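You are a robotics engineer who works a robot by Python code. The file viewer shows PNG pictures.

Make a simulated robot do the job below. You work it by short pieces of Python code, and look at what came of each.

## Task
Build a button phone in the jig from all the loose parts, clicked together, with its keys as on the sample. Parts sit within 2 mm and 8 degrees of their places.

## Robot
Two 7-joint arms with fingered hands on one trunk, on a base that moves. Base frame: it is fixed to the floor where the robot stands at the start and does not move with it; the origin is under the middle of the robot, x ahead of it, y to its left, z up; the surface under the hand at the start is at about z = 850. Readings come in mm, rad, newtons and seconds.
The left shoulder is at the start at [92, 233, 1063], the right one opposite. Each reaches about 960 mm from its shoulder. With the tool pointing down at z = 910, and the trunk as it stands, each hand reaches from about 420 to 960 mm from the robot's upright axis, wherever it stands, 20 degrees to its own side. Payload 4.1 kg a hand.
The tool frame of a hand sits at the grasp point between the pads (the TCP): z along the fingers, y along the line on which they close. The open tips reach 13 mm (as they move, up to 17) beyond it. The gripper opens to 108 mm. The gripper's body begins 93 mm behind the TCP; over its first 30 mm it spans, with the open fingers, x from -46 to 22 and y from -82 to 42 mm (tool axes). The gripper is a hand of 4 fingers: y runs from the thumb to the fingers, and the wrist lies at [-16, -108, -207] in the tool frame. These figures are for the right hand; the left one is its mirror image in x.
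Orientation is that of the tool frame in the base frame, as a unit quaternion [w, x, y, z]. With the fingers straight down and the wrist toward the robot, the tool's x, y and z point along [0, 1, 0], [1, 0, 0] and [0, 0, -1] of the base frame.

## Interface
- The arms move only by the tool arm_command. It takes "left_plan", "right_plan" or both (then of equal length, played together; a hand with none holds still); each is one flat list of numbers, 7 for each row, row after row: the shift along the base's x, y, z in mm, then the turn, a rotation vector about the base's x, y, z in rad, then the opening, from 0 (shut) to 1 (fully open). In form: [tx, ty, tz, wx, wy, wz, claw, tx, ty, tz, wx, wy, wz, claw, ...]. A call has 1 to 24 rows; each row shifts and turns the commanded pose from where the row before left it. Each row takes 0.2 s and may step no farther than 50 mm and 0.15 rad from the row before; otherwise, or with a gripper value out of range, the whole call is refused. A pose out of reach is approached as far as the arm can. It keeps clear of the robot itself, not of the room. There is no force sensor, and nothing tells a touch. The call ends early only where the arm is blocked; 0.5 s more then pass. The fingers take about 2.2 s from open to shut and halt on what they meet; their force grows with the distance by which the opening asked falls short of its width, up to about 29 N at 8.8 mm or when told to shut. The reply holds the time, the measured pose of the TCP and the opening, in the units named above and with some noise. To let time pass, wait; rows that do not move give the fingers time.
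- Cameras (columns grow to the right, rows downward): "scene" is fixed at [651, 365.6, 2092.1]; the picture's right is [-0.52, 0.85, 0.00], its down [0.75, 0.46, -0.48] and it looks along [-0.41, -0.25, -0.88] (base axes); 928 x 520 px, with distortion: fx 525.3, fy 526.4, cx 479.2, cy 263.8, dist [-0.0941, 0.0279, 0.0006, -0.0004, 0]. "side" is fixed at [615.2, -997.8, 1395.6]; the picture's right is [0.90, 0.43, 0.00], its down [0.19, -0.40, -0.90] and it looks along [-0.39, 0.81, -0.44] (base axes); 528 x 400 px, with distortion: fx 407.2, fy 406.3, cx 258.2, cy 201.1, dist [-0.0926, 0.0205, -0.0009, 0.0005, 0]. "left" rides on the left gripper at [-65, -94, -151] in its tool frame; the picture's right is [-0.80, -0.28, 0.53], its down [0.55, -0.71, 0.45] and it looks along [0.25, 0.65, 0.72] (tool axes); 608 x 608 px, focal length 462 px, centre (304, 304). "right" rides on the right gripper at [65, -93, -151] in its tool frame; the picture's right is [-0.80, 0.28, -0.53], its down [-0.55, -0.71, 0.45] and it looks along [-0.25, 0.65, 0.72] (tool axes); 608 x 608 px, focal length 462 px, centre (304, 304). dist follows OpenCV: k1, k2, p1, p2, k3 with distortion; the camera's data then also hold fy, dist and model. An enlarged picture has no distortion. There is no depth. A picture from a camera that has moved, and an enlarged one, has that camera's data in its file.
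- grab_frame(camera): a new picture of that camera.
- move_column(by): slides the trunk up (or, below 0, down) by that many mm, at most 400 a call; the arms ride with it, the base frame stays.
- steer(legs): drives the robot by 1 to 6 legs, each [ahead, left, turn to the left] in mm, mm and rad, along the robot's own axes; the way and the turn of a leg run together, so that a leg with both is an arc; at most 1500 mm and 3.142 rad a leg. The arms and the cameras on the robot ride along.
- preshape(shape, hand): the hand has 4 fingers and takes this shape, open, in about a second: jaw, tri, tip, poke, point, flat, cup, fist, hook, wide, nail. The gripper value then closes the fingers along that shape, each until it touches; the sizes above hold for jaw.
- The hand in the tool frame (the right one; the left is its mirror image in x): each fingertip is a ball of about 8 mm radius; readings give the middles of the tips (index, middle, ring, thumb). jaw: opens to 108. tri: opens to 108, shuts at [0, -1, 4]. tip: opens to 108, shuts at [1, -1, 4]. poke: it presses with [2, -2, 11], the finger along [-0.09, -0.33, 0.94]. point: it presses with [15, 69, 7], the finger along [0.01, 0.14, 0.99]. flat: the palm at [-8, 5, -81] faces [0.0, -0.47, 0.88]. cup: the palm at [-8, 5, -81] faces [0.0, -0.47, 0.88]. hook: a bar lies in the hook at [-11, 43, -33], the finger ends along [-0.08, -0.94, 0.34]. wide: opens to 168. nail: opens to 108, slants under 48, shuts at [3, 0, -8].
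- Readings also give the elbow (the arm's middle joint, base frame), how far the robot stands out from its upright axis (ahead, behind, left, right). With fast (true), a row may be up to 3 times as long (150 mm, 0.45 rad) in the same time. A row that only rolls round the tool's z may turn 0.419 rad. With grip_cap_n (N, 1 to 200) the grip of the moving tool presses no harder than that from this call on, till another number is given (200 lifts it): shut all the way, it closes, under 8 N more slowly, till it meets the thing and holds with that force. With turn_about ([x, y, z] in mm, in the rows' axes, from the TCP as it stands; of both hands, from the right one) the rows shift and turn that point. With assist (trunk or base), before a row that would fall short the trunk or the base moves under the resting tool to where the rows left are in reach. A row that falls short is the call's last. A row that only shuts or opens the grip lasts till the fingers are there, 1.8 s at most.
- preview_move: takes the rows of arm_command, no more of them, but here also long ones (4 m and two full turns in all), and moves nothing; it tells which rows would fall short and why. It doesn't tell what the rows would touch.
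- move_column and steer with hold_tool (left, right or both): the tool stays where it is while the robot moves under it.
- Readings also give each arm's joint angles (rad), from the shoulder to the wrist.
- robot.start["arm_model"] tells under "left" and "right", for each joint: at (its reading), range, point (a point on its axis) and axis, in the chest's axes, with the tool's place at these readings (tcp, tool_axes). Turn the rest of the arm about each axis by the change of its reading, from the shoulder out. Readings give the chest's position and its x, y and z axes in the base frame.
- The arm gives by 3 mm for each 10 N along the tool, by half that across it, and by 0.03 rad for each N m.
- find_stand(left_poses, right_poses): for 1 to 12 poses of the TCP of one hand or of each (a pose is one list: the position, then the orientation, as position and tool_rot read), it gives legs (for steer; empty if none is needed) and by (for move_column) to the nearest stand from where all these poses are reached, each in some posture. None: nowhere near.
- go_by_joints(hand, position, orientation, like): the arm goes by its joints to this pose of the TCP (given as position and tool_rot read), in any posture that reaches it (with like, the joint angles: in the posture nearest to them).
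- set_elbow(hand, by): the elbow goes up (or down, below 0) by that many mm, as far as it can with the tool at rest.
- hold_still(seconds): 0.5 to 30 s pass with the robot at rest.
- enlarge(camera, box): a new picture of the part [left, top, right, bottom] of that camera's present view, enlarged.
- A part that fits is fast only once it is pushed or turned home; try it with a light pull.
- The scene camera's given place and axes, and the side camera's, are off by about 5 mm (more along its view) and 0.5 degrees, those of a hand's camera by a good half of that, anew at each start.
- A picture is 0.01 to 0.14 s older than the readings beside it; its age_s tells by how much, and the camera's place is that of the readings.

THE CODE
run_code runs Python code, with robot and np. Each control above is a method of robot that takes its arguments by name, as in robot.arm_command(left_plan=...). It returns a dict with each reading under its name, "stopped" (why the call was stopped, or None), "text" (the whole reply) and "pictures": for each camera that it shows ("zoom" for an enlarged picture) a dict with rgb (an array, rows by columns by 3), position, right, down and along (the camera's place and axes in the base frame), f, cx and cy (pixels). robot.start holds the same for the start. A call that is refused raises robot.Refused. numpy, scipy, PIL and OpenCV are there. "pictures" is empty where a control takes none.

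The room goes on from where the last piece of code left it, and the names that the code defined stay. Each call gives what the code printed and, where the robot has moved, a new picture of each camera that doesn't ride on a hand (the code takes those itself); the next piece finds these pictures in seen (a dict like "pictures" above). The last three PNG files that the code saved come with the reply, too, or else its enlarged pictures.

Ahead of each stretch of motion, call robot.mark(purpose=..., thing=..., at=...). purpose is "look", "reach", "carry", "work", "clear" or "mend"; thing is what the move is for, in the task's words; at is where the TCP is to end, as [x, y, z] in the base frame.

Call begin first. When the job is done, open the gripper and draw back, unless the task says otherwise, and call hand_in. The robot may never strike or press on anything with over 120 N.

Request:
begin()

```text
The code runs in /workdir/runs/start0.
t: 0.0
left_position: [595.1, 262.8, 1170.5]
left_tool_rot: [-0.001, 0.708, 0.707, 0.0]
left_opening: 107.6
left_shape: jaw
left_fingertips: [[-9.1, 61.7, 4.6], [10.2, 61.6, 3.7], [28.1, 61.3, -0.2], [6.6, -60.8, 2.5]]
left_joint angles: [1.511, 1.192, -0.6, 1.981, 1.45, -1.874, 1.049]
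left_elbow: [346.7, 503.4, 1158.7]
right_position: [553.4, -270.2, 1104.8]
right_tool_rot: [0.0, 0.707, 0.707, -0.001]
right_opening: 107.7
right_shape: jaw
right_fingertips: [[8.5, 61.4, 4.0], [-11.0, 61.8, 3.5], [-27.6, 62.1, 0.2], [-7.0, -60.5, 2.6]]
right_joint angles: [1.375, 1.292, -0.525, 1.826, -1.733, 1.787, -2.368]
right_elbow: [317.5, -534.3, 1138.1]
trunk travel left (down, up): [-550.0, 390.0]
robot x, y, heading: [-1.5, 1.1, -0.0]
stands out: [677.0, 289.0, 584.0, 618.0]
chest position: [3.8, -1.2, 1042.4]
chest axes: [[1.0, 0.0, -0.0039], [0.0, 1.0, 0.0002], [0.0039, -0.0002, 1.0]]
at 0 s; pictures: scene, side
```

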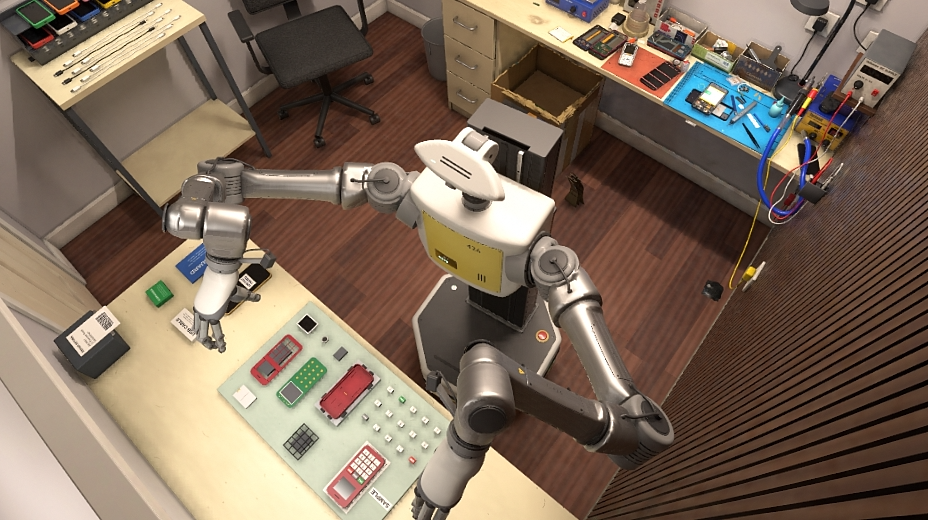

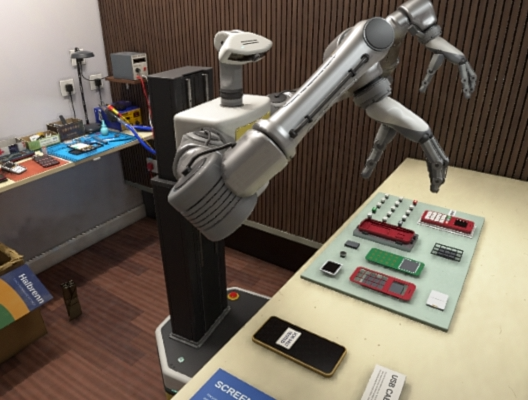

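```python
import numpy as np, cv2, json
from PIL import Image
print(robot.start.keys())
print(robot.start['arm_model'])
def save(p,name): Image.fromarray(p['rgb']).save(name)
r=robot.enlarge(camera='scene',box=[210,290,460,520]); z=r['pictures']['zoom']; print({k:v for k,v in z.items() if k!='rgb'}, z['rgb'].shape); save(z,'a.png')
r=robot.grab_frame(camera='left'); L0=r['pictures']['left']; save(L0,'b.png')
r=robot.grab_frame(camera='right'); R0=r['pictures']['right']; save(R0,'c.png')
print(r['text'])
```

```text
dict_keys(['stopped', 'text', 't', 'left_position', 'left_tool_rot', 'left_opening', 'left_shape', 'left_fingertips', 'left_joint angles', 'left_elbow', 'right_position', 'right_tool_rot', 'right_opening', 'right_shape', 'right_fingertips', 'right_joint angles', 'right_elbow', 'trunk travel left (down, up)', 'robot x, y, heading', 'stands out', 'chest position', 'chest axes', 'pictures', 'arm_model'])
{'left': {'at': [1.51146, 1.19206, -0.5997, 1.98043, 1.45124, -1.87518, 1.04964], 'range': [[-1.15192, 2.96706], [-0.40143, 2.56563], [-2.56563, 2.56563], [0.03491, 2.51327], [-2.86234, 2.86234], [-2.00713, 2.00713], [-3.00197, 3.00197]], 'point': [[65.9, 165.9, 0.5], [87.5, 233.4, 20.1], [159.4, 320.1, 42.8], [342.5, 504.2, 116.3], [387.3, 431.5, 185.9], [476.1, 278.2, 338.5], [509.5, 278.2, 294.8]], 'axis': [[0.0012, -0.9554, -0.2953], [0.0556, -0.2948, 0.9539], [-0.6259, -0.7547, -0.1968], [0.6108, -0.3174, -0.7253], [-0.1955, 0.8273, -0.5267], [-0.6889, -0.4981, -0.5266], [-0.6074, 0.0001, 0.7944]], 'slides': [False, False, False, False, False, False, False], 'tcp': [585.8, 262.0, 132.3], 'tool_axes': [[-0.0001, 1.0, -0.0002], [1.0, 0.0001, 0.007], [0.007, -0.0002, -1.0]]}, 'right': {'at': [1.37584, 1.29224, -0.52604, 1.82509, -1.73329, 1.78809, -2.36824], 'range':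 [[-1.15192, 2.96706], [-0.40143, 2.56563], [-2.56563, 2.56563], [0.03491, 2.51327], [-2.86234, 2.86234], [-2.00713, 2.00713], [-3.00197, 3.00197]], 'point': [[65.9, -165.5, 0.6], [87.2, -233.9, 17.4], [148.7, -329.3, 34.5], [310.5, -536.7, 94.9], [376.3, -486.1, 167.5], [435.3, -286.3, 273.6], [468.7, -286.3, 229.8]], 'axis': [[-0.0012, -0.9553, 0.2957], [-0.1901, -0.2901, -0.9379], [0.5358, -0.8312, 0.1485], [-0.616, -0.2646, 0.742], [0.4241, 0.6823, 0.5954], [-0.5554, 0.7153, -0.4241], [0.6071, 0.0002, -0.7947]], 'slides': [False, False, False, False, False, False, False], 'tcp': [544.9, -270.1, 67.3], 'tool_axes': [[-0.0004, 1.0, -0.0001], [1.0, 0.0004, 0.0066], [0.0066, -0.0001, -1.0]]}}
{'position': array([ 651. ,  365.6, 2092.1]), 'right': array([-0.5202,  0.854 ,  0.    ]), 'down': array([ 0.7478,  0.4555, -0.4831]), 'along': array([-0.4126, -0.2513, -0.8756]), 'f': 1132.6, 'cx': 787.3, 'cy': -56.6, 'age_s': 0.122} (518, 928, 3)
taken
at 0 s; pictures: a.png, b.png, c.png
```

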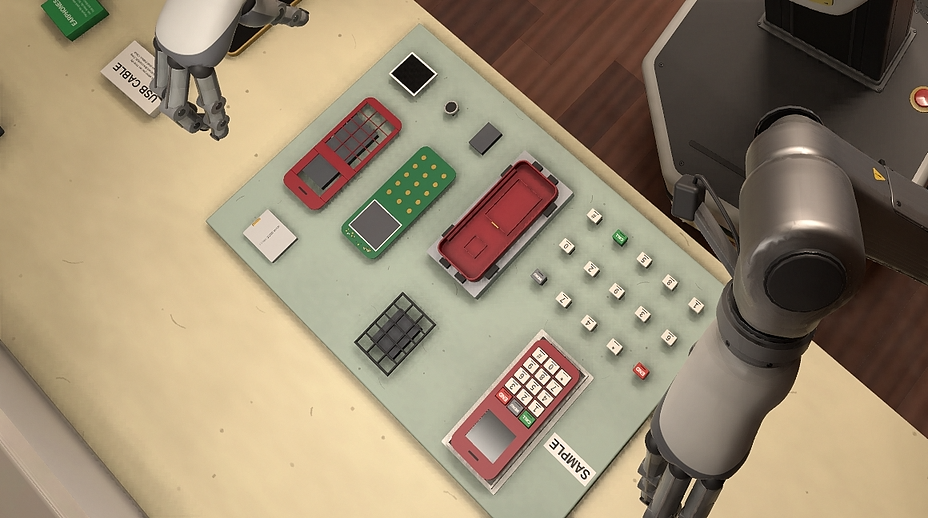

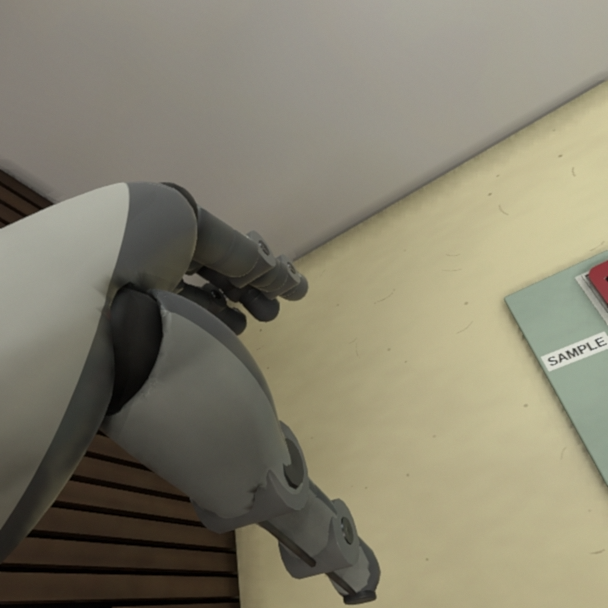

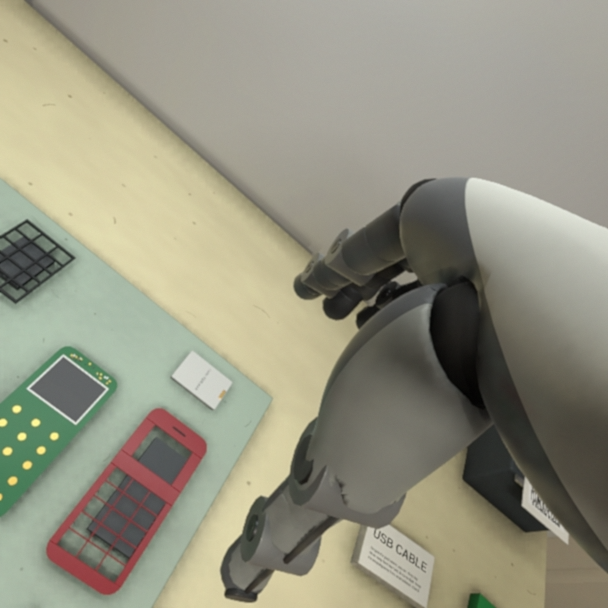

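```python
Z={}
def zoom(cam,box,name):
    r=robot.enlarge(camera=cam,box=box); z=r['pictures']['zoom']; Z[name]=z; save(z,name+'.png'); print(name,z['rgb'].shape,z['f'],z['cx'],z['cy']); return z
zoom('scene',[300,345,400,430],'s_jig')
zoom('scene',[350,370,455,475],'s_keys')
zoom('scene',[315,435,415,520],'s_sample')
```

```text
s_jig (518, 928, 3) 3105.5 1238.9 -481.0
s_keys (518, 928, 3) 2509.5 836.7 -508.3
s_sample (518, 928, 3) 3010.4 1134.2 -989.8
at 0 s; pictures: s_jig.png, s_keys.png, s_sample.png
```

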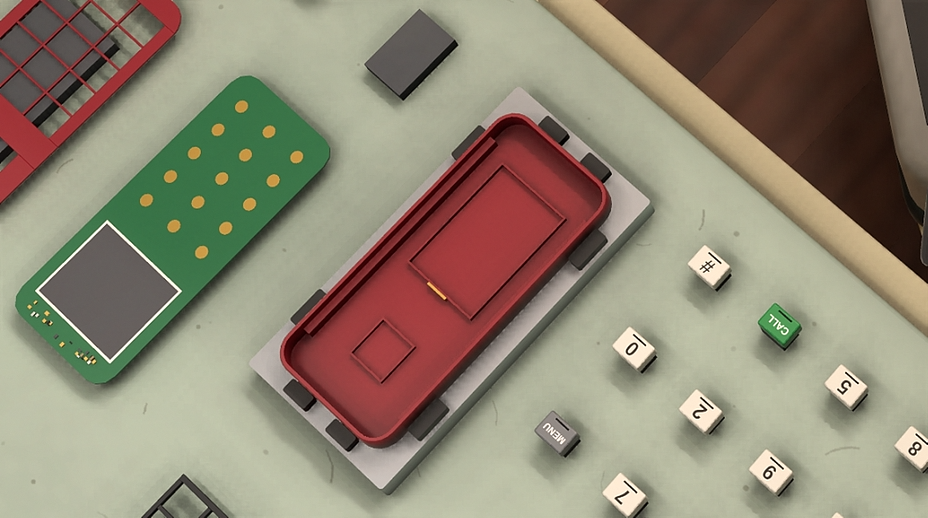

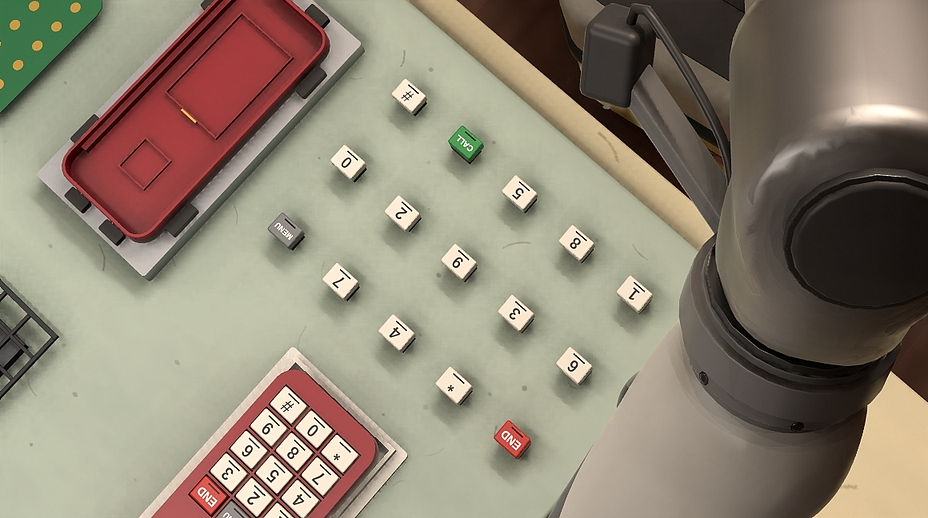

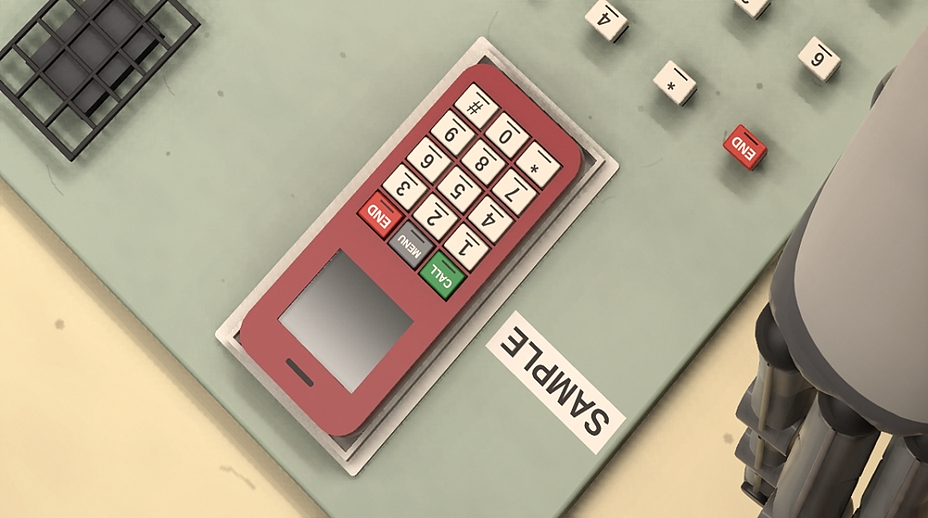

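```python
zoom('scene',[285,305,365,375],'s_small')
zoom('scene',[225,325,335,415],'s_cover')
zoom('scene',[270,410,340,470],'s_grid')
```

```text
s_small (518, 928, 3) 3812.9 1596.7 -299.9
s_cover (518, 928, 3) 2909.8 1590.3 -340.7
s_grid (518, 928, 3) 4278.8 1913.9 -1203.6
at 0 s; pictures: s_small.png, s_cover.png, s_grid.png
```

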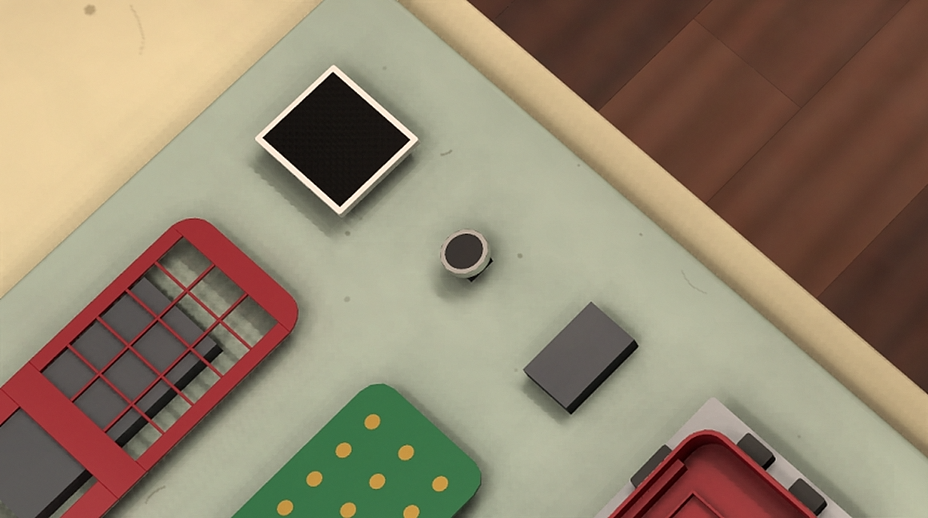

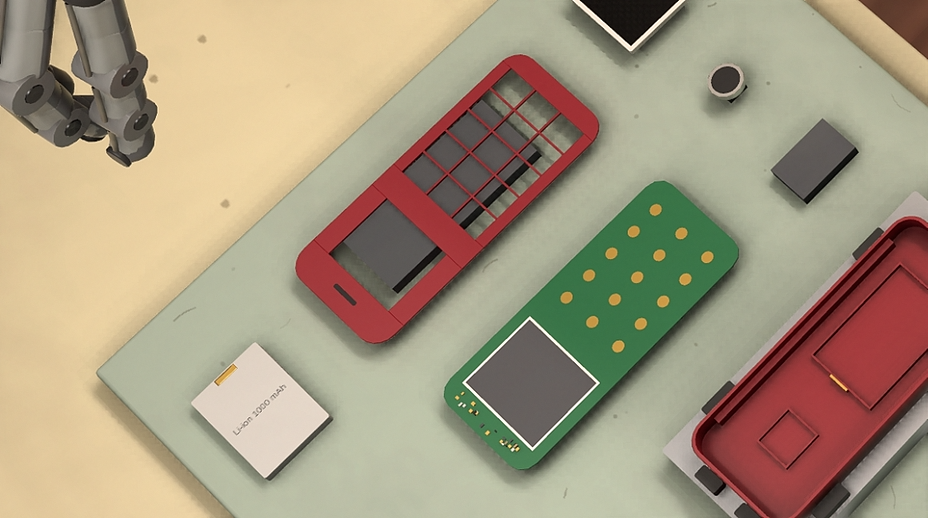

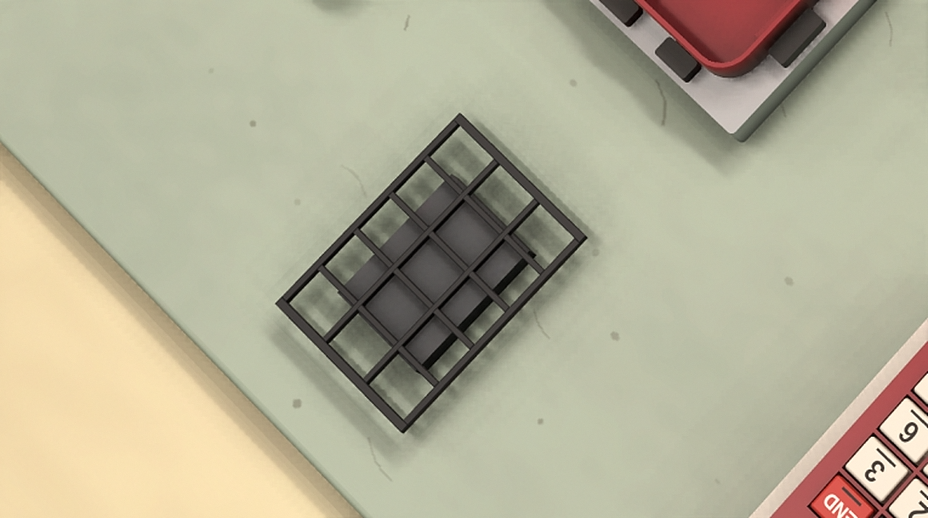

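```python
zoom('side',[310,215,430,305],'d_1')
zoom('side',[350,185,480,275],'d_2')
zoom('side',[340,240,470,335],'d_3')
```

```text
d_1 (399, 528, 3) 1735.9 -221.0 -57.3
d_2 (399, 528, 3) 1577.6 -357.3 83.4
d_3 (399, 528, 3) 1568.4 -316.6 -143.8
at 0 s; pictures: d_1.png, d_2.png, d_3.png
```

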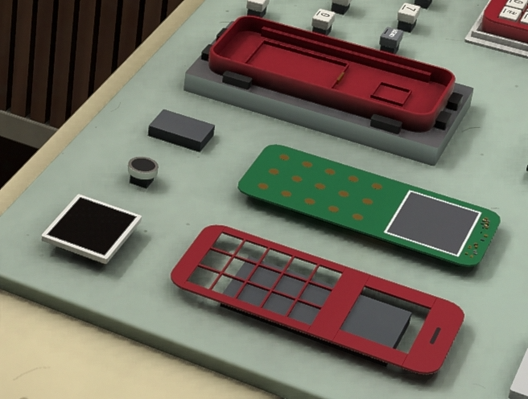

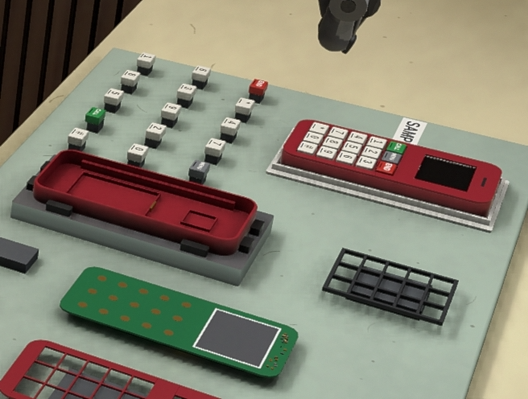

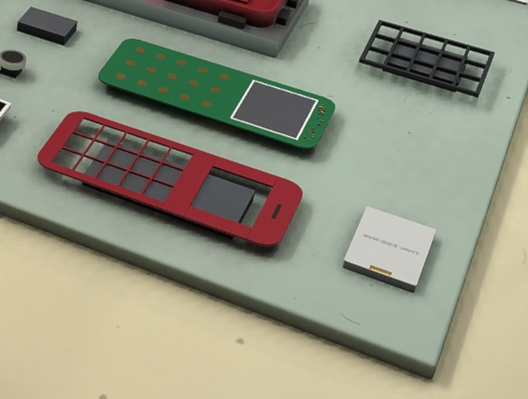

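```python
def proj(c,P):
    P=np.asarray(P,float); d=P-np.asarray(c['position'])
    x=d@np.asarray(c['right']); y=d@np.asarray(c['down']); z=d@np.asarray(c['along'])
    x=x/z;y=y/z
    fy=c.get('fy',c['f'])
    if c.get('dist') is not None:
        k1,k2,p1,p2,k3=c['dist']; r2=x*x+y*y; k=1+k1*r2+k2*r2*r2+k3*r2**3
        x,y=x*k+2*p1*x*y+p2*(r2+2*x*x), y*k+p1*(r2+2*y*y)+2*p2*x*y
    return np.stack([c['f']*x+c['cx'],fy*y+c['cy']],-1)
def ray(c,uv):
    uv=np.asarray(uv,float); x=(uv[...,0]-c['cx'])/c['f']; y=(uv[...,1]-c['cy'])/c.get('fy',c['f'])
    d=x[...,None]*np.asarray(c['right'])+y[...,None]*np.asarray(c['down'])+np.asarray(c['along'])
    return d/np.linalg.norm(d,axis=-1,keepdims=True)
def onz(c,uv,z):
    d=ray(c,uv); p=np.asarray(c['position']); t=(z-p[2])/d[...,2]; return p+d*t[...,None]
def tri(obs):
    A=np.zeros((3,3));b=np.zeros(3)
    for c,uv in obs:
        d=ray(c,uv);M=np.eye(3)-np.outer(d,d);A+=M;b+=M@np.asarray(c['position'])
    P=np.linalg.solve(A,b)
    return P,[float(np.linalg.norm(np.cross(P-np.asarray(c['position']),ray(c,uv)))) for c,uv in obs]
def ortho(c,z,x0,x1,y0,y1,s=4,grid=10,label=True):
    # picture: up = +x, left = +y
    H=int((x1-x0)*s);W=int((y1-y0)*s)
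    X=x1-(np.arange(H)+.5)/s; Y=y1-(np.arange(W)+.5)/s
    P=np.stack(np.broadcast_arrays(X[:,None],Y[None,:],z),-1).astype(float)
    uv=proj(c,P).astype(np.float32)
    im=cv2.remap(c['rgb'],uv[...,0],uv[...,1],cv2.INTER_CUBIC)
    if grid:
        for x in np.arange(np.ceil(x0/grid)*grid,x1,grid):
            v=int((x1-x)*s); cv2.line(im,(0,v),(8,v),(0,0,255),1)
            if label: cv2.putText(im,str(int(x)),(9,v+4),0,0.35,(0,0,255),1)
        for y in np.arange(np.ceil(y0/grid)*grid,y1,grid):
            u=int((y1-y)*s); cv2.line(im,(u,0),(u,8),(0,0,255),1)
            if label: cv2.putText(im,str(int(y)),(u-10,19),0,0.35,(0,0,255),1)
    return im
def sv(im,name): Image.fromarray(im).save(name)
np.set_printoptions(precision=2,suppress=True,linewidth=160)
print(tri([(Z['s_cover'],(97,372)),(Z['d_3'],(436,365)),(R0,(271,398))]))
print(tri([(Z['s_cover'],(97,372)),(R0,(271,398))]))
print(tri([(Z['s_small'],(465,252)),(Z['d_1'],(143,165))]))
print(tri([(Z['s_keys'],(512,437)),(Z['d_2'],(259,86))]))
print(tri([(Z['s_cover'],(345,294)),(Z['d_3'],(276,212)),(R0,(180,432))]))
sv(ortho(z if False else Z['s_jig'],870,400,620,-100,120,4),'a.png')
big=robot.enlarge(camera='scene',box=[205,285,465,520])['pictures']['zoom']
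sv(ortho(big,870,380,730,-250,260,2.4,20),'b.png')
```

```text
(array([ 694.27, -350.27,  857.97]), [3.6464423248420794, 2.1726348214291407, 4.877739148074339])
(array([ 697.1 , -356.14,  846.04]), [2.6498400656538506, 2.649840065653533])
(array([ 455.71, -200.66,  872.69]), [1.871264456749135, 1.8712644567490826])
(array([577.53, 146.93, 876.33]), [0.3541561583996189, 0.3541561583996747])
(array([ 613.81, -279.71,  868.07]), [3.6921919084204053, 1.7172187547686861, 4.330617621369506])
at 0 s; pictures: a.png, b.png
```

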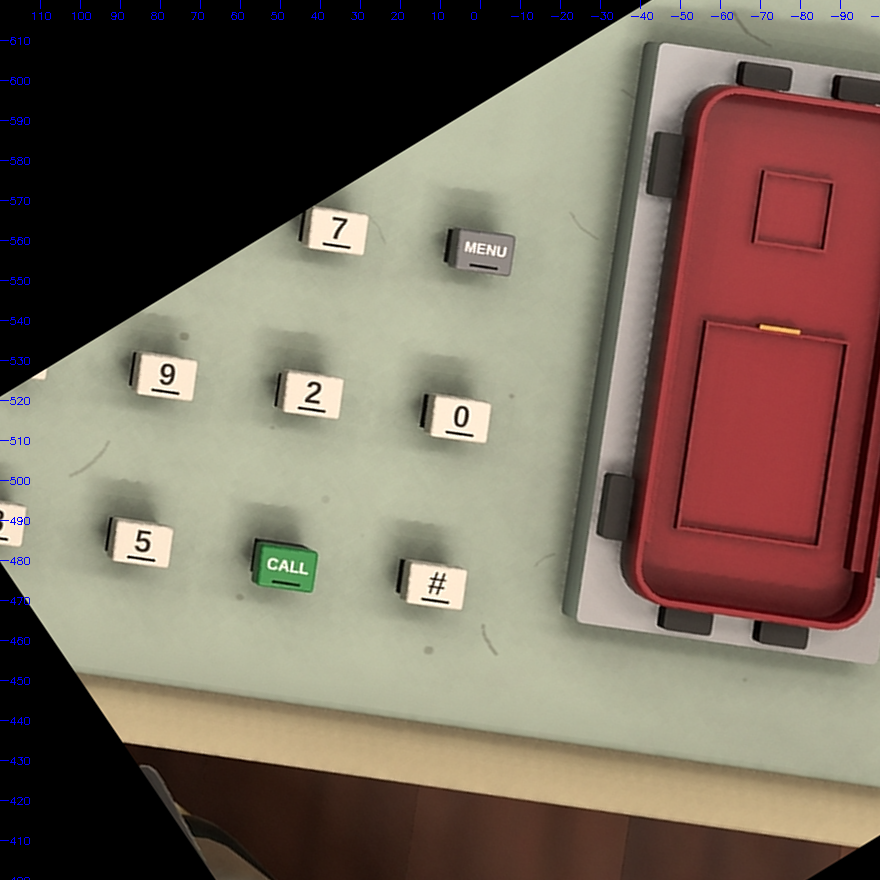

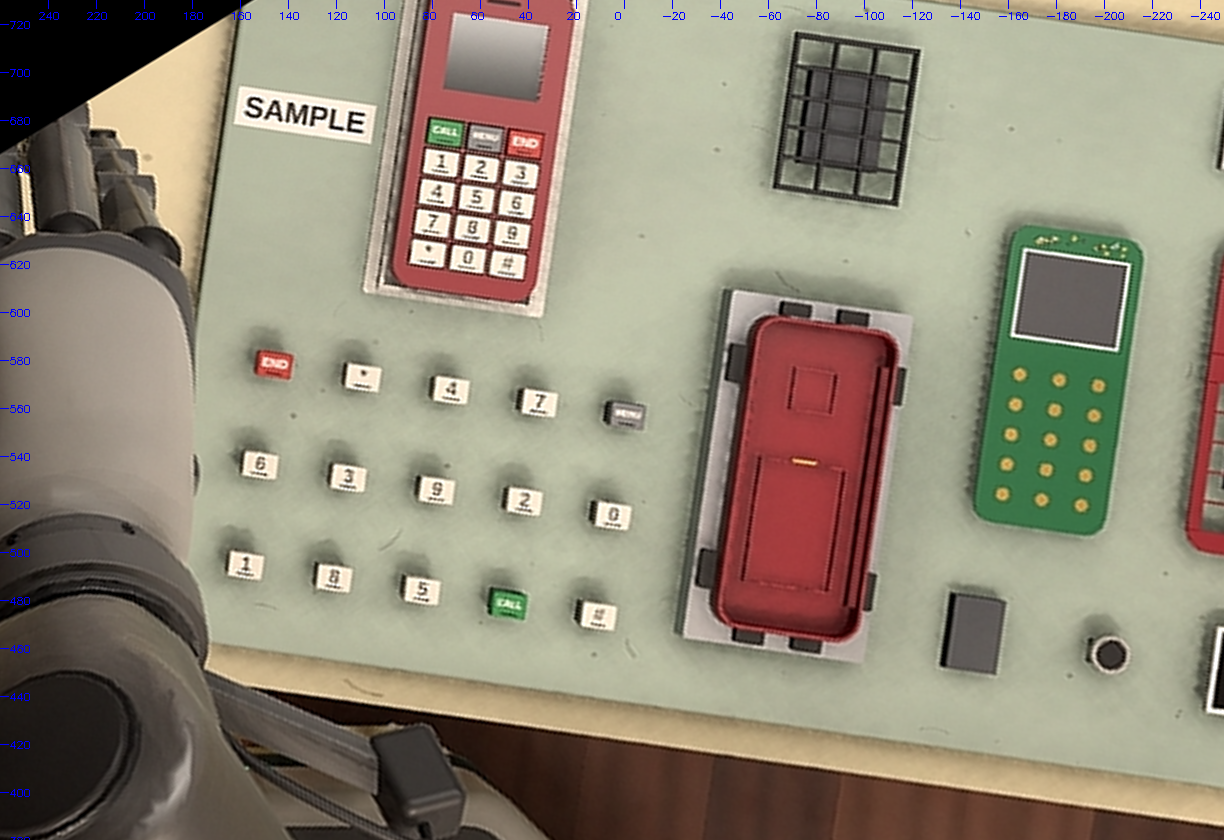

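```python
sv(ortho(big,870,400,750,-380,-20,2.8,20),'a.png')
zoom('scene',[225,377,270,417],'s_bat')
zoom('side',[415,280,460,320],'d_bat')
```

```text
s_bat (518, 928, 3) 6454.5 3378.2 -1412.5
d_bat (399, 528, 3) 3825.7 -1462.2 -756.3
at 0 s; pictures: a.png, s_bat.png, d_bat.png
```

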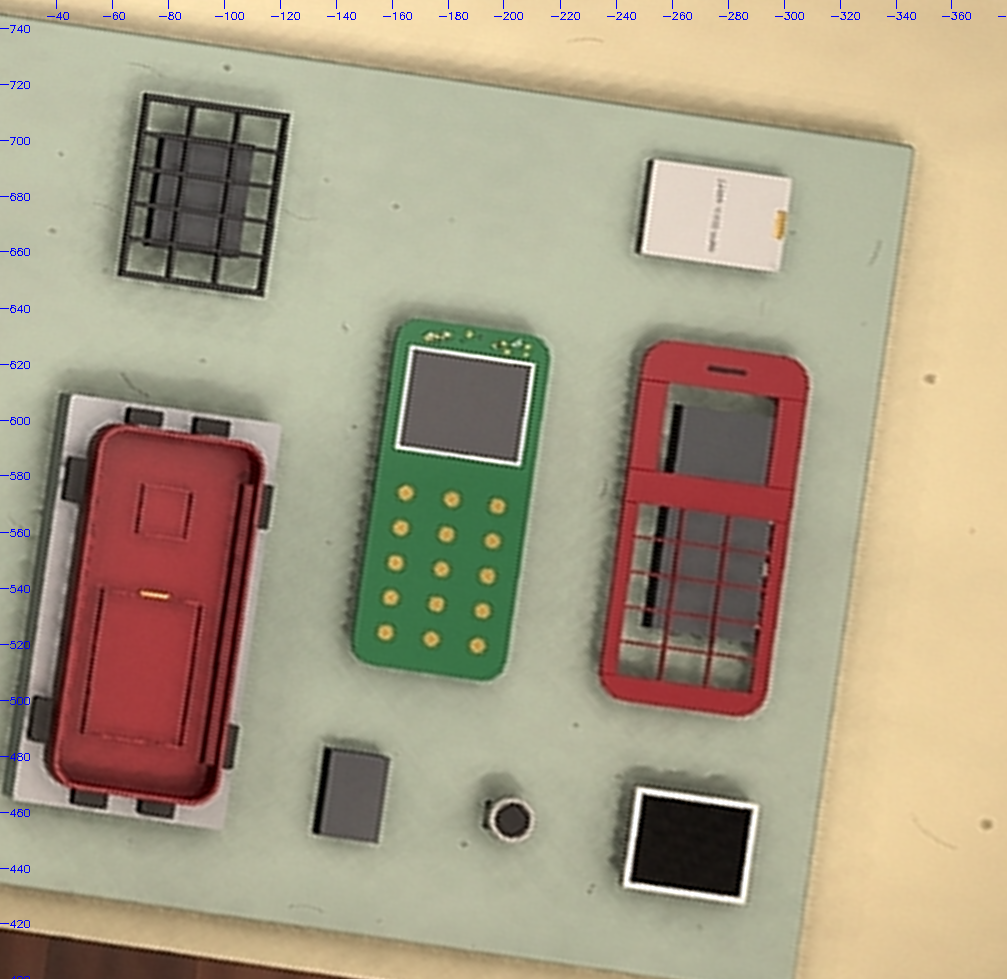

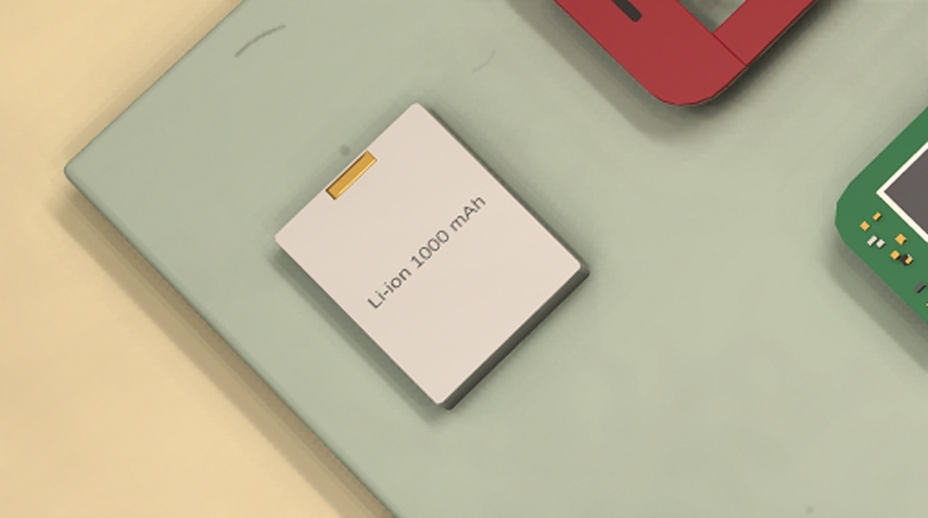

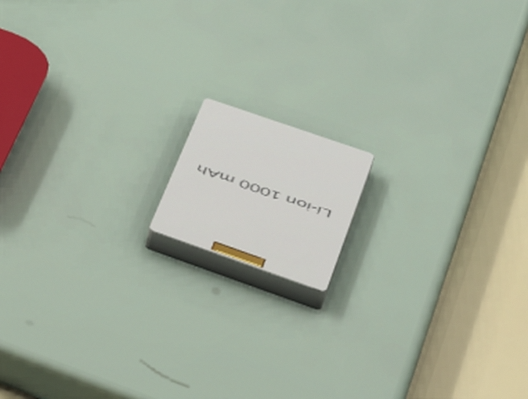

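```python
zoom('side',[352,212,420,262],'d_jig')
zoom('side',[362,190,422,235],'d_keys')
zoom('side',[415,200,480,248],'d_sample')
```

```text
d_jig (399, 528, 3) 3060.1 -708.3 -75.4
d_keys (399, 528, 3) 3474.2 -890.6 99.9
d_sample (399, 528, 3) 3106.8 -1212.2 18.6
at 0 s; pictures: d_jig.png, d_keys.png, d_sample.png
```

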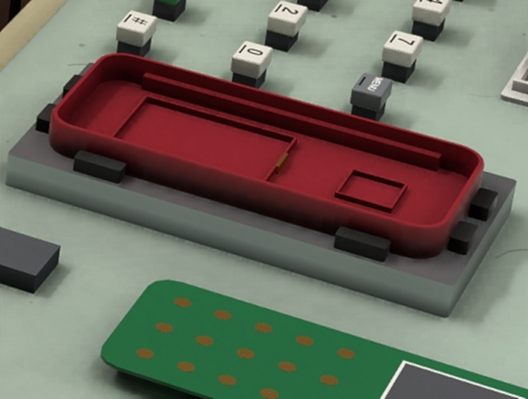

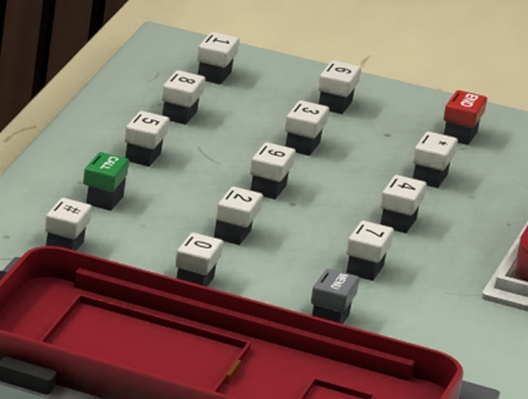

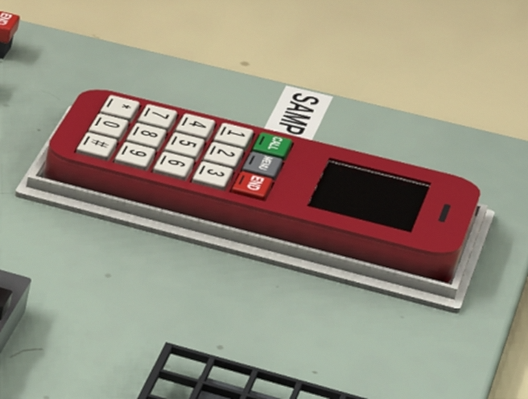

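```python
zoom('right',[30,400,230,600],'r_cover')
zoom('right',[0,200,110,310],'r_grid')
zoom('right',[0,335,180,515],'r_board')
```

```text
r_cover (608, 608, 3) 1403.1 833.0 -291.8
r_grid (608, 608, 3) 2551.0 1680.3 574.8
r_board (608, 608, 3) 1559.0 1026.8 -104.7
at 0 s; pictures: r_cover.png, r_grid.png, r_board.png
```

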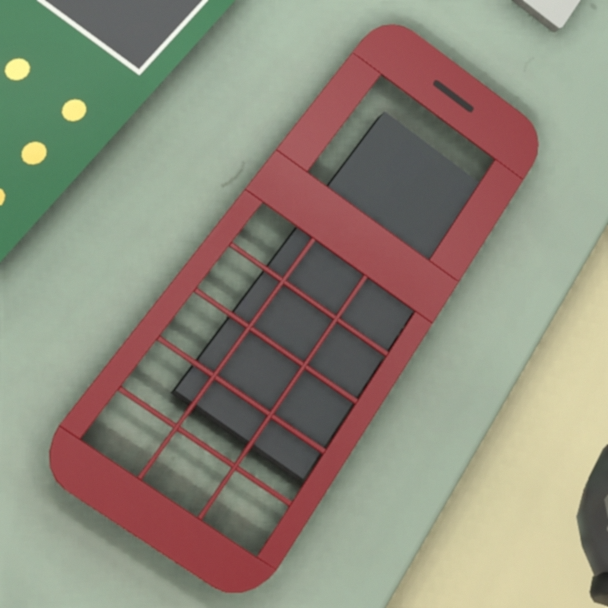

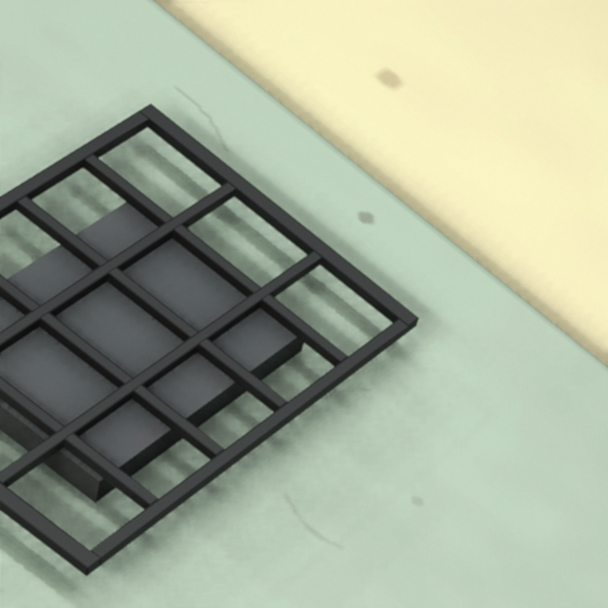

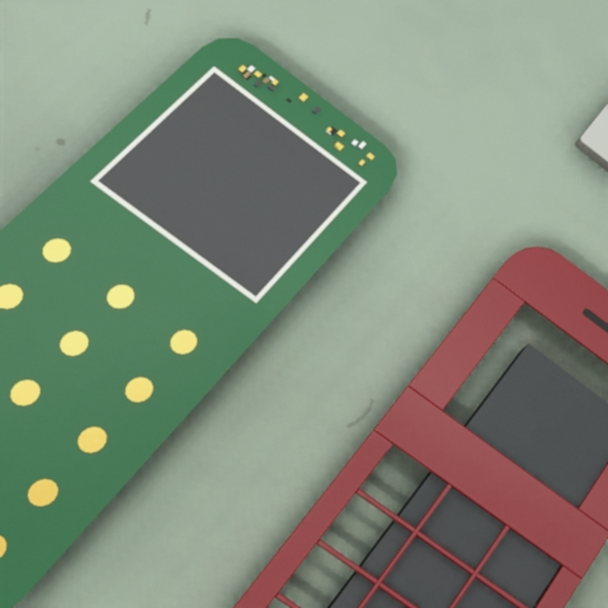

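```python
from scipy.spatial.transform import Rotation as Rot
LOG=[]
def q2R(q): return Rot.from_quat([q[1],q[2],q[3],q[0]]).as_matrix()
def R2q(R): q=Rot.from_matrix(R).as_quat(); return [q[3],q[0],q[1],q[2]]
robot.mark(purpose='reach',thing='battery',at=[673,-275,866])
r=robot.preshape(shape='nail',hand='right'); print(r['text'])
last=r
g=robot.grab_frame(camera='right'); print(g.keys()); save(g['pictures']['right'],'a.png')
zoom('side',[340,70,480,200],'d_hand')
zoom('scene',[170,250,290,370],'s_hand')
```

```text
t: 0.9
left_position: [595.0, 262.9, 1170.8]
left_tool_rot: [-0.001, 0.708, 0.707, 0.0]
left_opening: 107.6
left_shape: jaw
left_fingertips: [[-9.1, 61.7, 4.6], [10.2, 61.6, 3.7], [28.1, 61.3, -0.2], [6.6, -60.8, 2.5]]
left_joint angles: [1.511, 1.192, -0.6, 1.979, 1.452, -1.876, 1.049]
left_elbow: [346.7, 503.4, 1158.7]
right_position: [553.2, -270.1, 1105.0]
right_tool_rot: [0.0, 0.707, 0.707, -0.001]
right_opening: 100.0
right_shape: nail
right_fingertips: [[0.9, 61.2, 3.2], [-10.0, -4.5, -46.5], [-26.7, -7.9, -57.4], [-7.0, -60.5, 2.6]]
right_joint angles: [1.377, 1.292, -0.527, 1.824, -1.733, 1.789, -2.368]
right_elbow: [317.5, -534.3, 1138.1]
trunk travel left (down, up): [-550.0, 390.0]
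robot x, y, heading: [-1.5, 1.1, -0.0]
stands out: [677.0, 289.0, 584.0, 618.0]
chest position: [3.7, -1.2, 1042.4]
chest axes: [[1.0, 0.0, -0.0039], [0.0, 1.0, 0.0002], [0.0039, -0.0002, 1.0]]
dict_keys(['stopped', 'text', 'taken', 'pictures'])
d_hand (399, 528, 3) 1205.2 -197.5 402.3
s_hand (518, 928, 3) 2199.7 1534.4 59.8
at 1 s; pictures: scene, side, a.png, d_hand.png, s_hand.png
```

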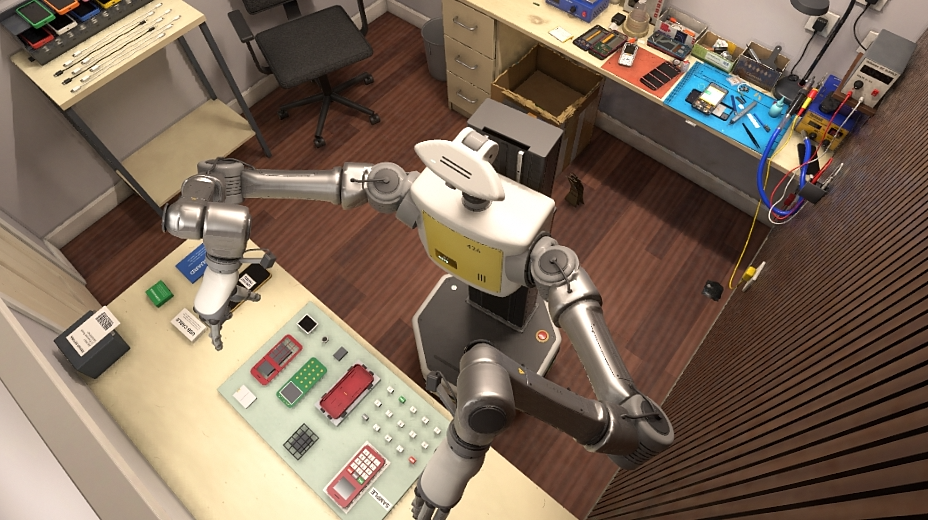

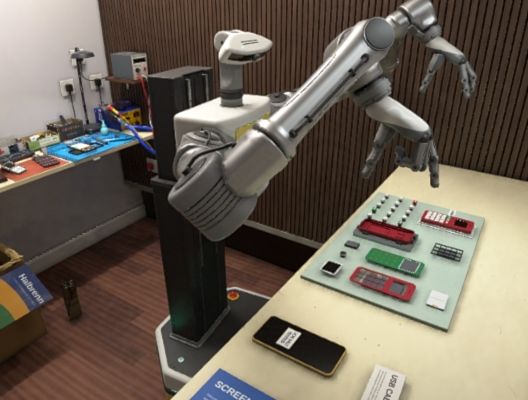

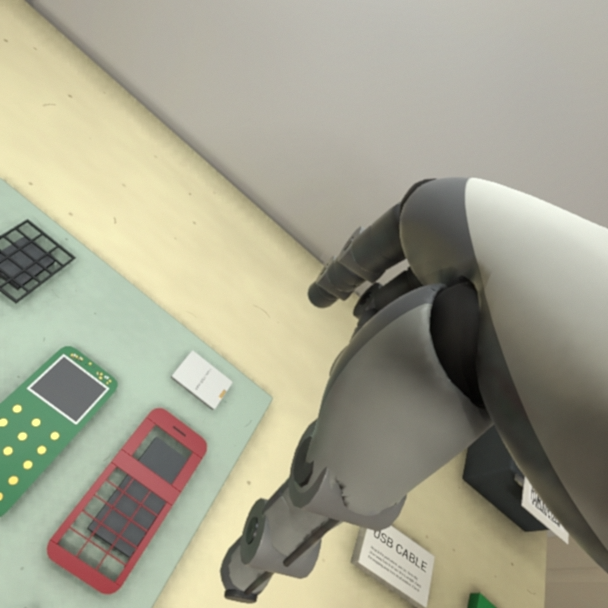

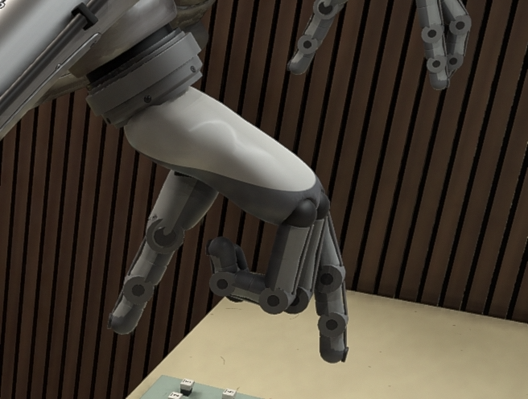

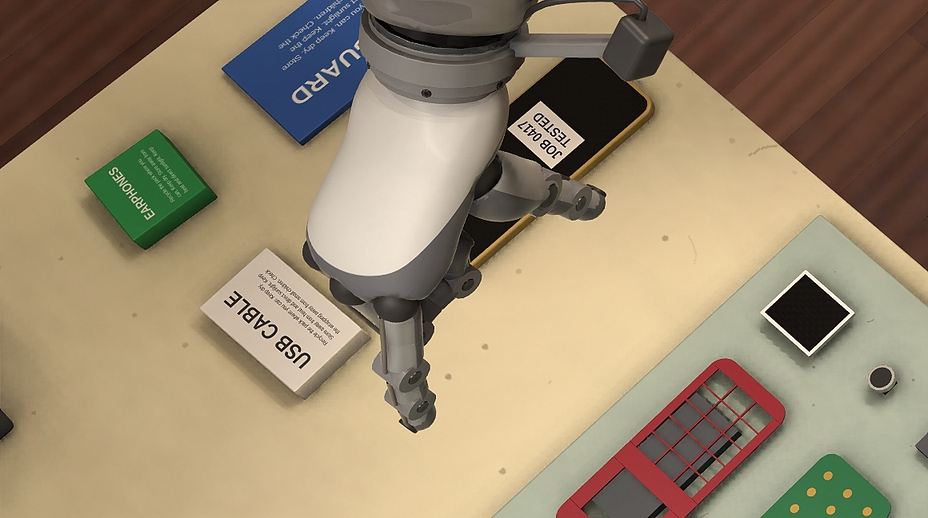

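```python
zoom('side',[405,150,460,195],'d_idx')
zoom('side',[352,140,407,185],'d_thumb')
zoom('right',[195,505,295,605],'r_thumb')
```

```text
d_idx (399, 528, 3) 3525.8 -1272.7 452.6
d_thumb (399, 528, 3) 3546.2 -803.2 540.4
r_thumb (608, 608, 3) 2806.1 662.7 -1222.1
at 4 s; pictures: d_idx.png, d_thumb.png, r_thumb.png
```

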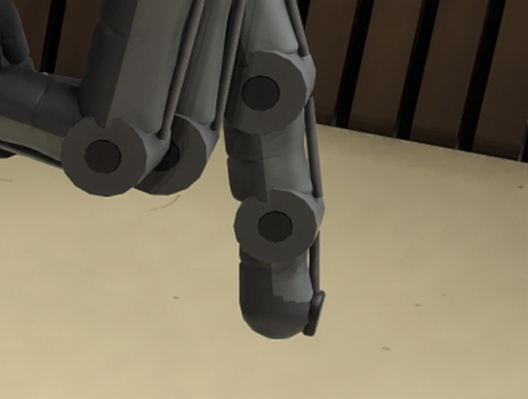

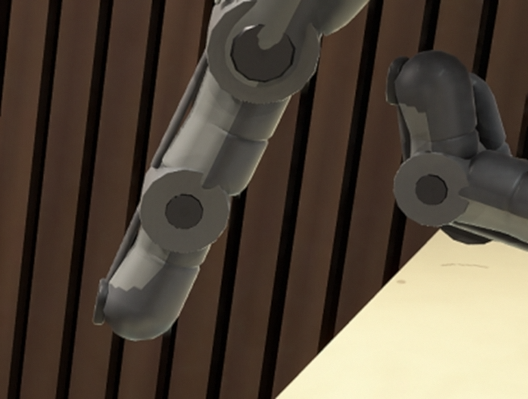

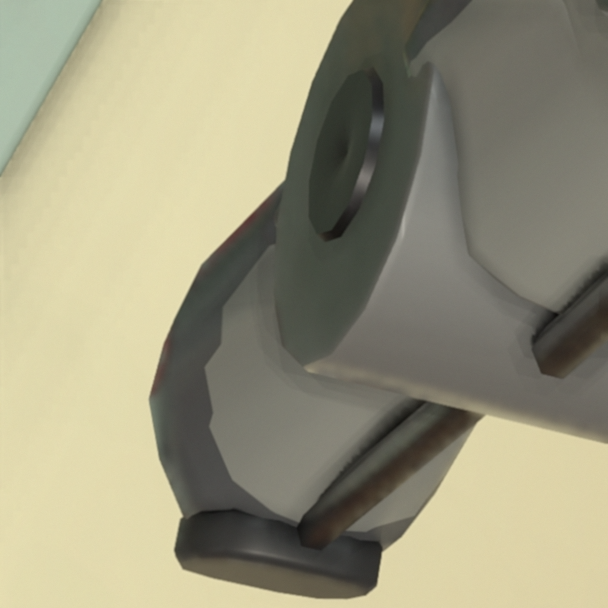

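```python
R_DOWN=np.array([[0,1,0],[1,0,0],[0,0,-1.]]).T
def Ryaw(deg): return Rot.from_euler('z',deg,degrees=True).as_matrix()@R_DOWN
CMD={h:dict(p=np.array(robot.start[h+'_position'],float),R=R_DOWN.copy(),o=1.0) for h in('left','right')}
def meas(h,r=None):
    r=r or last; return np.array(r[h+'_position'],float),q2R(r[h+'_tool_rot'])
def rows_to(h,p=None,R=None,o=None,n=None,vmax=40,wmax=0.12,start=None,ease=True,olin=True):
    c=start or CMD[h]
    p=c['p'] if p is None else np.asarray(p,float); R=c['R'] if R is None else R; o=c['o'] if o is None else o
    d=p-c['p']; w=Rot.from_matrix(R@c['R'].T).as_rotvec()
    if n is None: n=max(1,int(np.ceil(max(np.linalg.norm(d)/vmax,np.linalg.norm(w)/wmax)*(1.25 if ease else 1))))
    t=np.arange(n+1)/n
    s=(0.5*t+0.5*(3*t*t-2*t**3)) if ease else t
    rows=[list(d*(s[i+1]-s[i]))+list(w*(s[i+1]-s[i]))+[float(c['o']+(o-c['o'])*t[i+1]) if olin else float(o)] for i in range(n)]
    return rows,dict(p=p.copy(),R=R.copy(),o=o)
def show(h,r=None):
    r=r or last; p,R=meas(h,r)
    print(h,'t',r['t'],'pos',p,'cmd-meas',CMD[h]['p']-p,'rot err(deg)',np.degrees(Rot.from_matrix(CMD[h]['R']@R.T).as_rotvec()),'open',r[h+'_opening'],'tips',r[h+'_fingertips'][0],r[h+'_fingertips'][3],'stopped',r['stopped'])
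def send(h,rows,end,**kw):
    global last
    assert len(rows)<=24,len(rows)
    r=robot.arm_command(**{h+'_plan':[float(x) for row in rows for x in row]},**kw)
    last=r; CMD[h]=end; LOG.append((h,dict(end),{k:v for k,v in r.items() if k!='pictures'})); show(h,r)
    if r['stopped']: print(r['text'])
    return r
def go(h,p=None,R=None,o=None,n=None,vmax=40,wmax=0.12,ease=True,olin=True,**kw):
    rows,end=rows_to(h,p,R,o,n,vmax,wmax,ease=ease,olin=olin); return send(h,rows,end,**kw)
def path(h,wps,**kw):
    c=CMD[h]; rows=[]
    for w in wps:
        rr,c=rows_to(h,start=c,**w); rows+=rr
    return send(h,rows,c,**kw)
def grab(cam,name=None):
    p=robot.grab_frame(camera=cam)['pictures'][cam]
    if name: Z[name]=p; save(p,name+'.png')
    return p
Z['R0']=R0;Z['L0']=L0;Z['big']=big
r=go('right',p=[610,-275,985],R=Ryaw(-4),o=0.42,n=8)
print(r['text']); print(r['pictures'].keys())
grab('right','R1')
```

```text
right t 8.6 pos [ 609.8 -277.2  989.6] cmd-meas [ 0.2  2.2 -4.6] rot err(deg) [-0.08 -0.08 -0.03] open 45.0 tips [0.5, 30.4, -8.6] [-2.1, -31.4, -9.4] stopped None
t: 8.6
left_position: [595.0, 262.9, 1170.8]
left_tool_rot: [-0.001, 0.708, 0.707, 0.0]
left_opening: 107.6
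left_shape: jaw
left_fingertips: [[-9.1, 61.7, 4.6], [10.2, 61.6, 3.7], [28.1, 61.3, -0.2], [6.6, -60.8, 2.5]]
left_joint angles: [1.511, 1.192, -0.6, 1.979, 1.452, -1.876, 1.049]
left_elbow: [346.7, 503.4, 1158.7]
right_position: [609.8, -277.2, 989.6]
right_tool_rot: [-0.001, 0.731, 0.682, 0.0]
right_opening: 45.0
right_shape: nail
right_fingertips: [[0.5, 30.4, -8.6], [-9.9, -3.8, -51.1], [-26.6, -6.7, -60.1], [-2.1, -31.4, -9.4]]
right_joint angles: [1.185, 1.248, -0.618, 1.843, -1.916, 1.597, -2.311]
right_elbow: [319.3, -542.2, 1081.3]
right joints allow a turn about the tool's z of: [5.76, -0.524]
trunk travel left (down, up): [-550.0, 390.0]
robot x, y, heading: [-1.5, 1.1, -0.0]
stands out: [678.0, 289.0, 584.0, 622.0]
chest position: [3.9, -1.2, 1042.4]
chest axes: [[1.0, 0.0, -0.004], [0.0, 1.0, 0.0002], [0.004, -0.0002, 1.0]]
dict_keys([])
at 9 s; pictures: scene, side, R1.png
```

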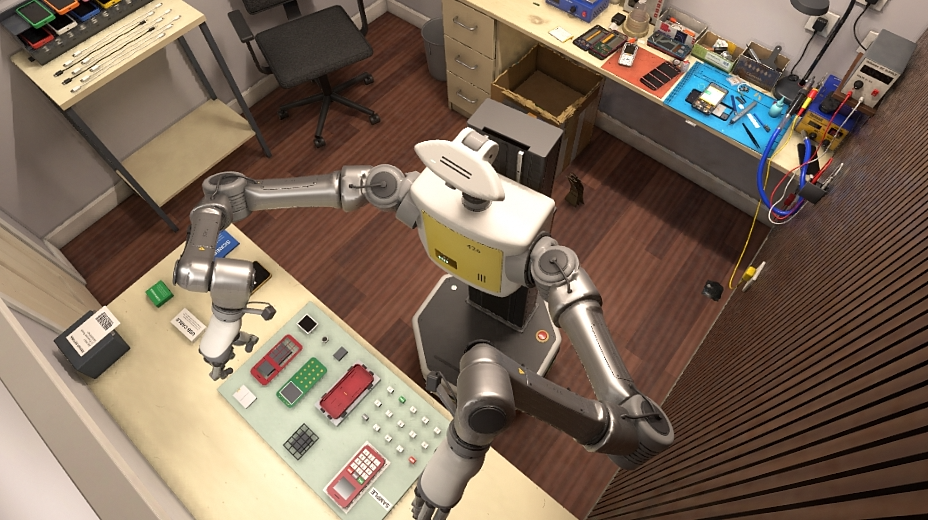

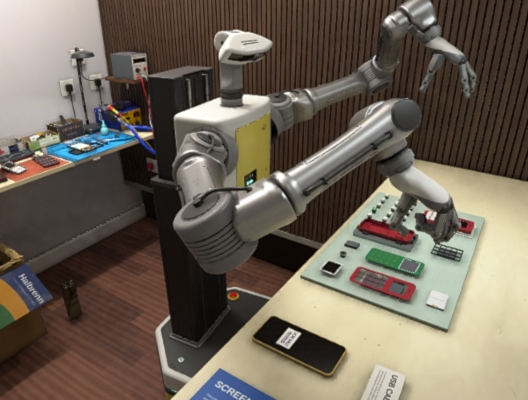

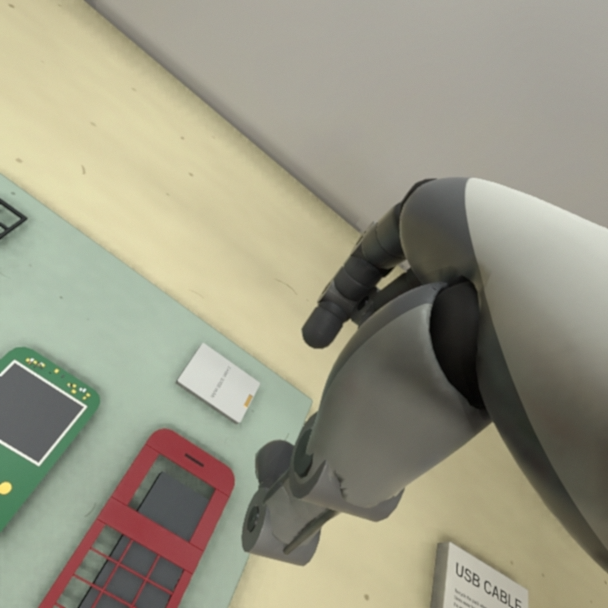

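```python
def camR(c): return np.stack([c['right'],c['down'],c['along']],1).astype(float)
# nominal mounts from the start readings
MNT={}
for h,c in(('right',R0),('left',L0)):
    p=np.array(robot.start[h+'_position']);R=q2R(robot.start[h+'_tool_rot'])
    MNT[h]=(R.T@(np.array(c['position'])-p),R.T@camR(c)); print(h,MNT[h][0],'\n',np.round(MNT[h][1].T,4).tolist())
def toolpose(h,c):
    R=camR(c)@MNT[h][1].T; u,s,vt=np.linalg.svd(R);R=u@vt
    return np.array(c['position'])-R@MNT[h][0],R
for i in range(4):
    c=grab('right'); p,R=toolpose('right',c); print(c['position'],p,np.degrees(Rot.from_matrix(CMD['right']['R']@R.T).as_rotvec()),c['age_s'])
print(toolpose('right',Z['R1'])[0])
print(robot.grab_frame(camera='right')['taken'])
zoom('side',[385,190,465,250],'d_nail')
zoom('scene',[190,315,270,395],'s_nail')
zoom('right',[220,300,420,540],'r_nail')
```

```text
right [  63.69  -92.91 -151.86] 
 [[-0.7982, 0.2832, -0.5318], [-0.5492, -0.7052, 0.4484], [-0.2481, 0.6499, 0.7184]]
left [ -66.62  -95.52 -151.16] 
 [[-0.7991, -0.2828, 0.5306], [0.5477, -0.7064, 0.4483], [0.248, 0.6488, 0.7194]]
[ 520.7 -204.9 1141.2] [ 608.66 -274.54  989.  ] [-0.04 -0.18 -0.17] 0.02
[ 520.7 -204.9 1141.2] [ 608.66 -274.54  989.  ] [-0.04 -0.18 -0.17] 0.02
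[ 520.7 -204.9 1141.2] [ 608.66 -274.54  989.  ] [-0.04 -0.18 -0.17] 0.02
[ 520.7 -204.9 1141.2] [ 608.66 -274.54  989.  ] [-0.04 -0.18 -0.17] 0.02
[ 608.66 -274.54  989.  ]

d_nail (399, 528, 3) 2559.1 -804.0 76.8
s_nail (518, 928, 3) 3272.3 2055.3 -323.1
r_nail (608, 608, 3) 1169.2 263.5 10.1
at 9 s; pictures: d_nail.png, s_nail.png, r_nail.png
```

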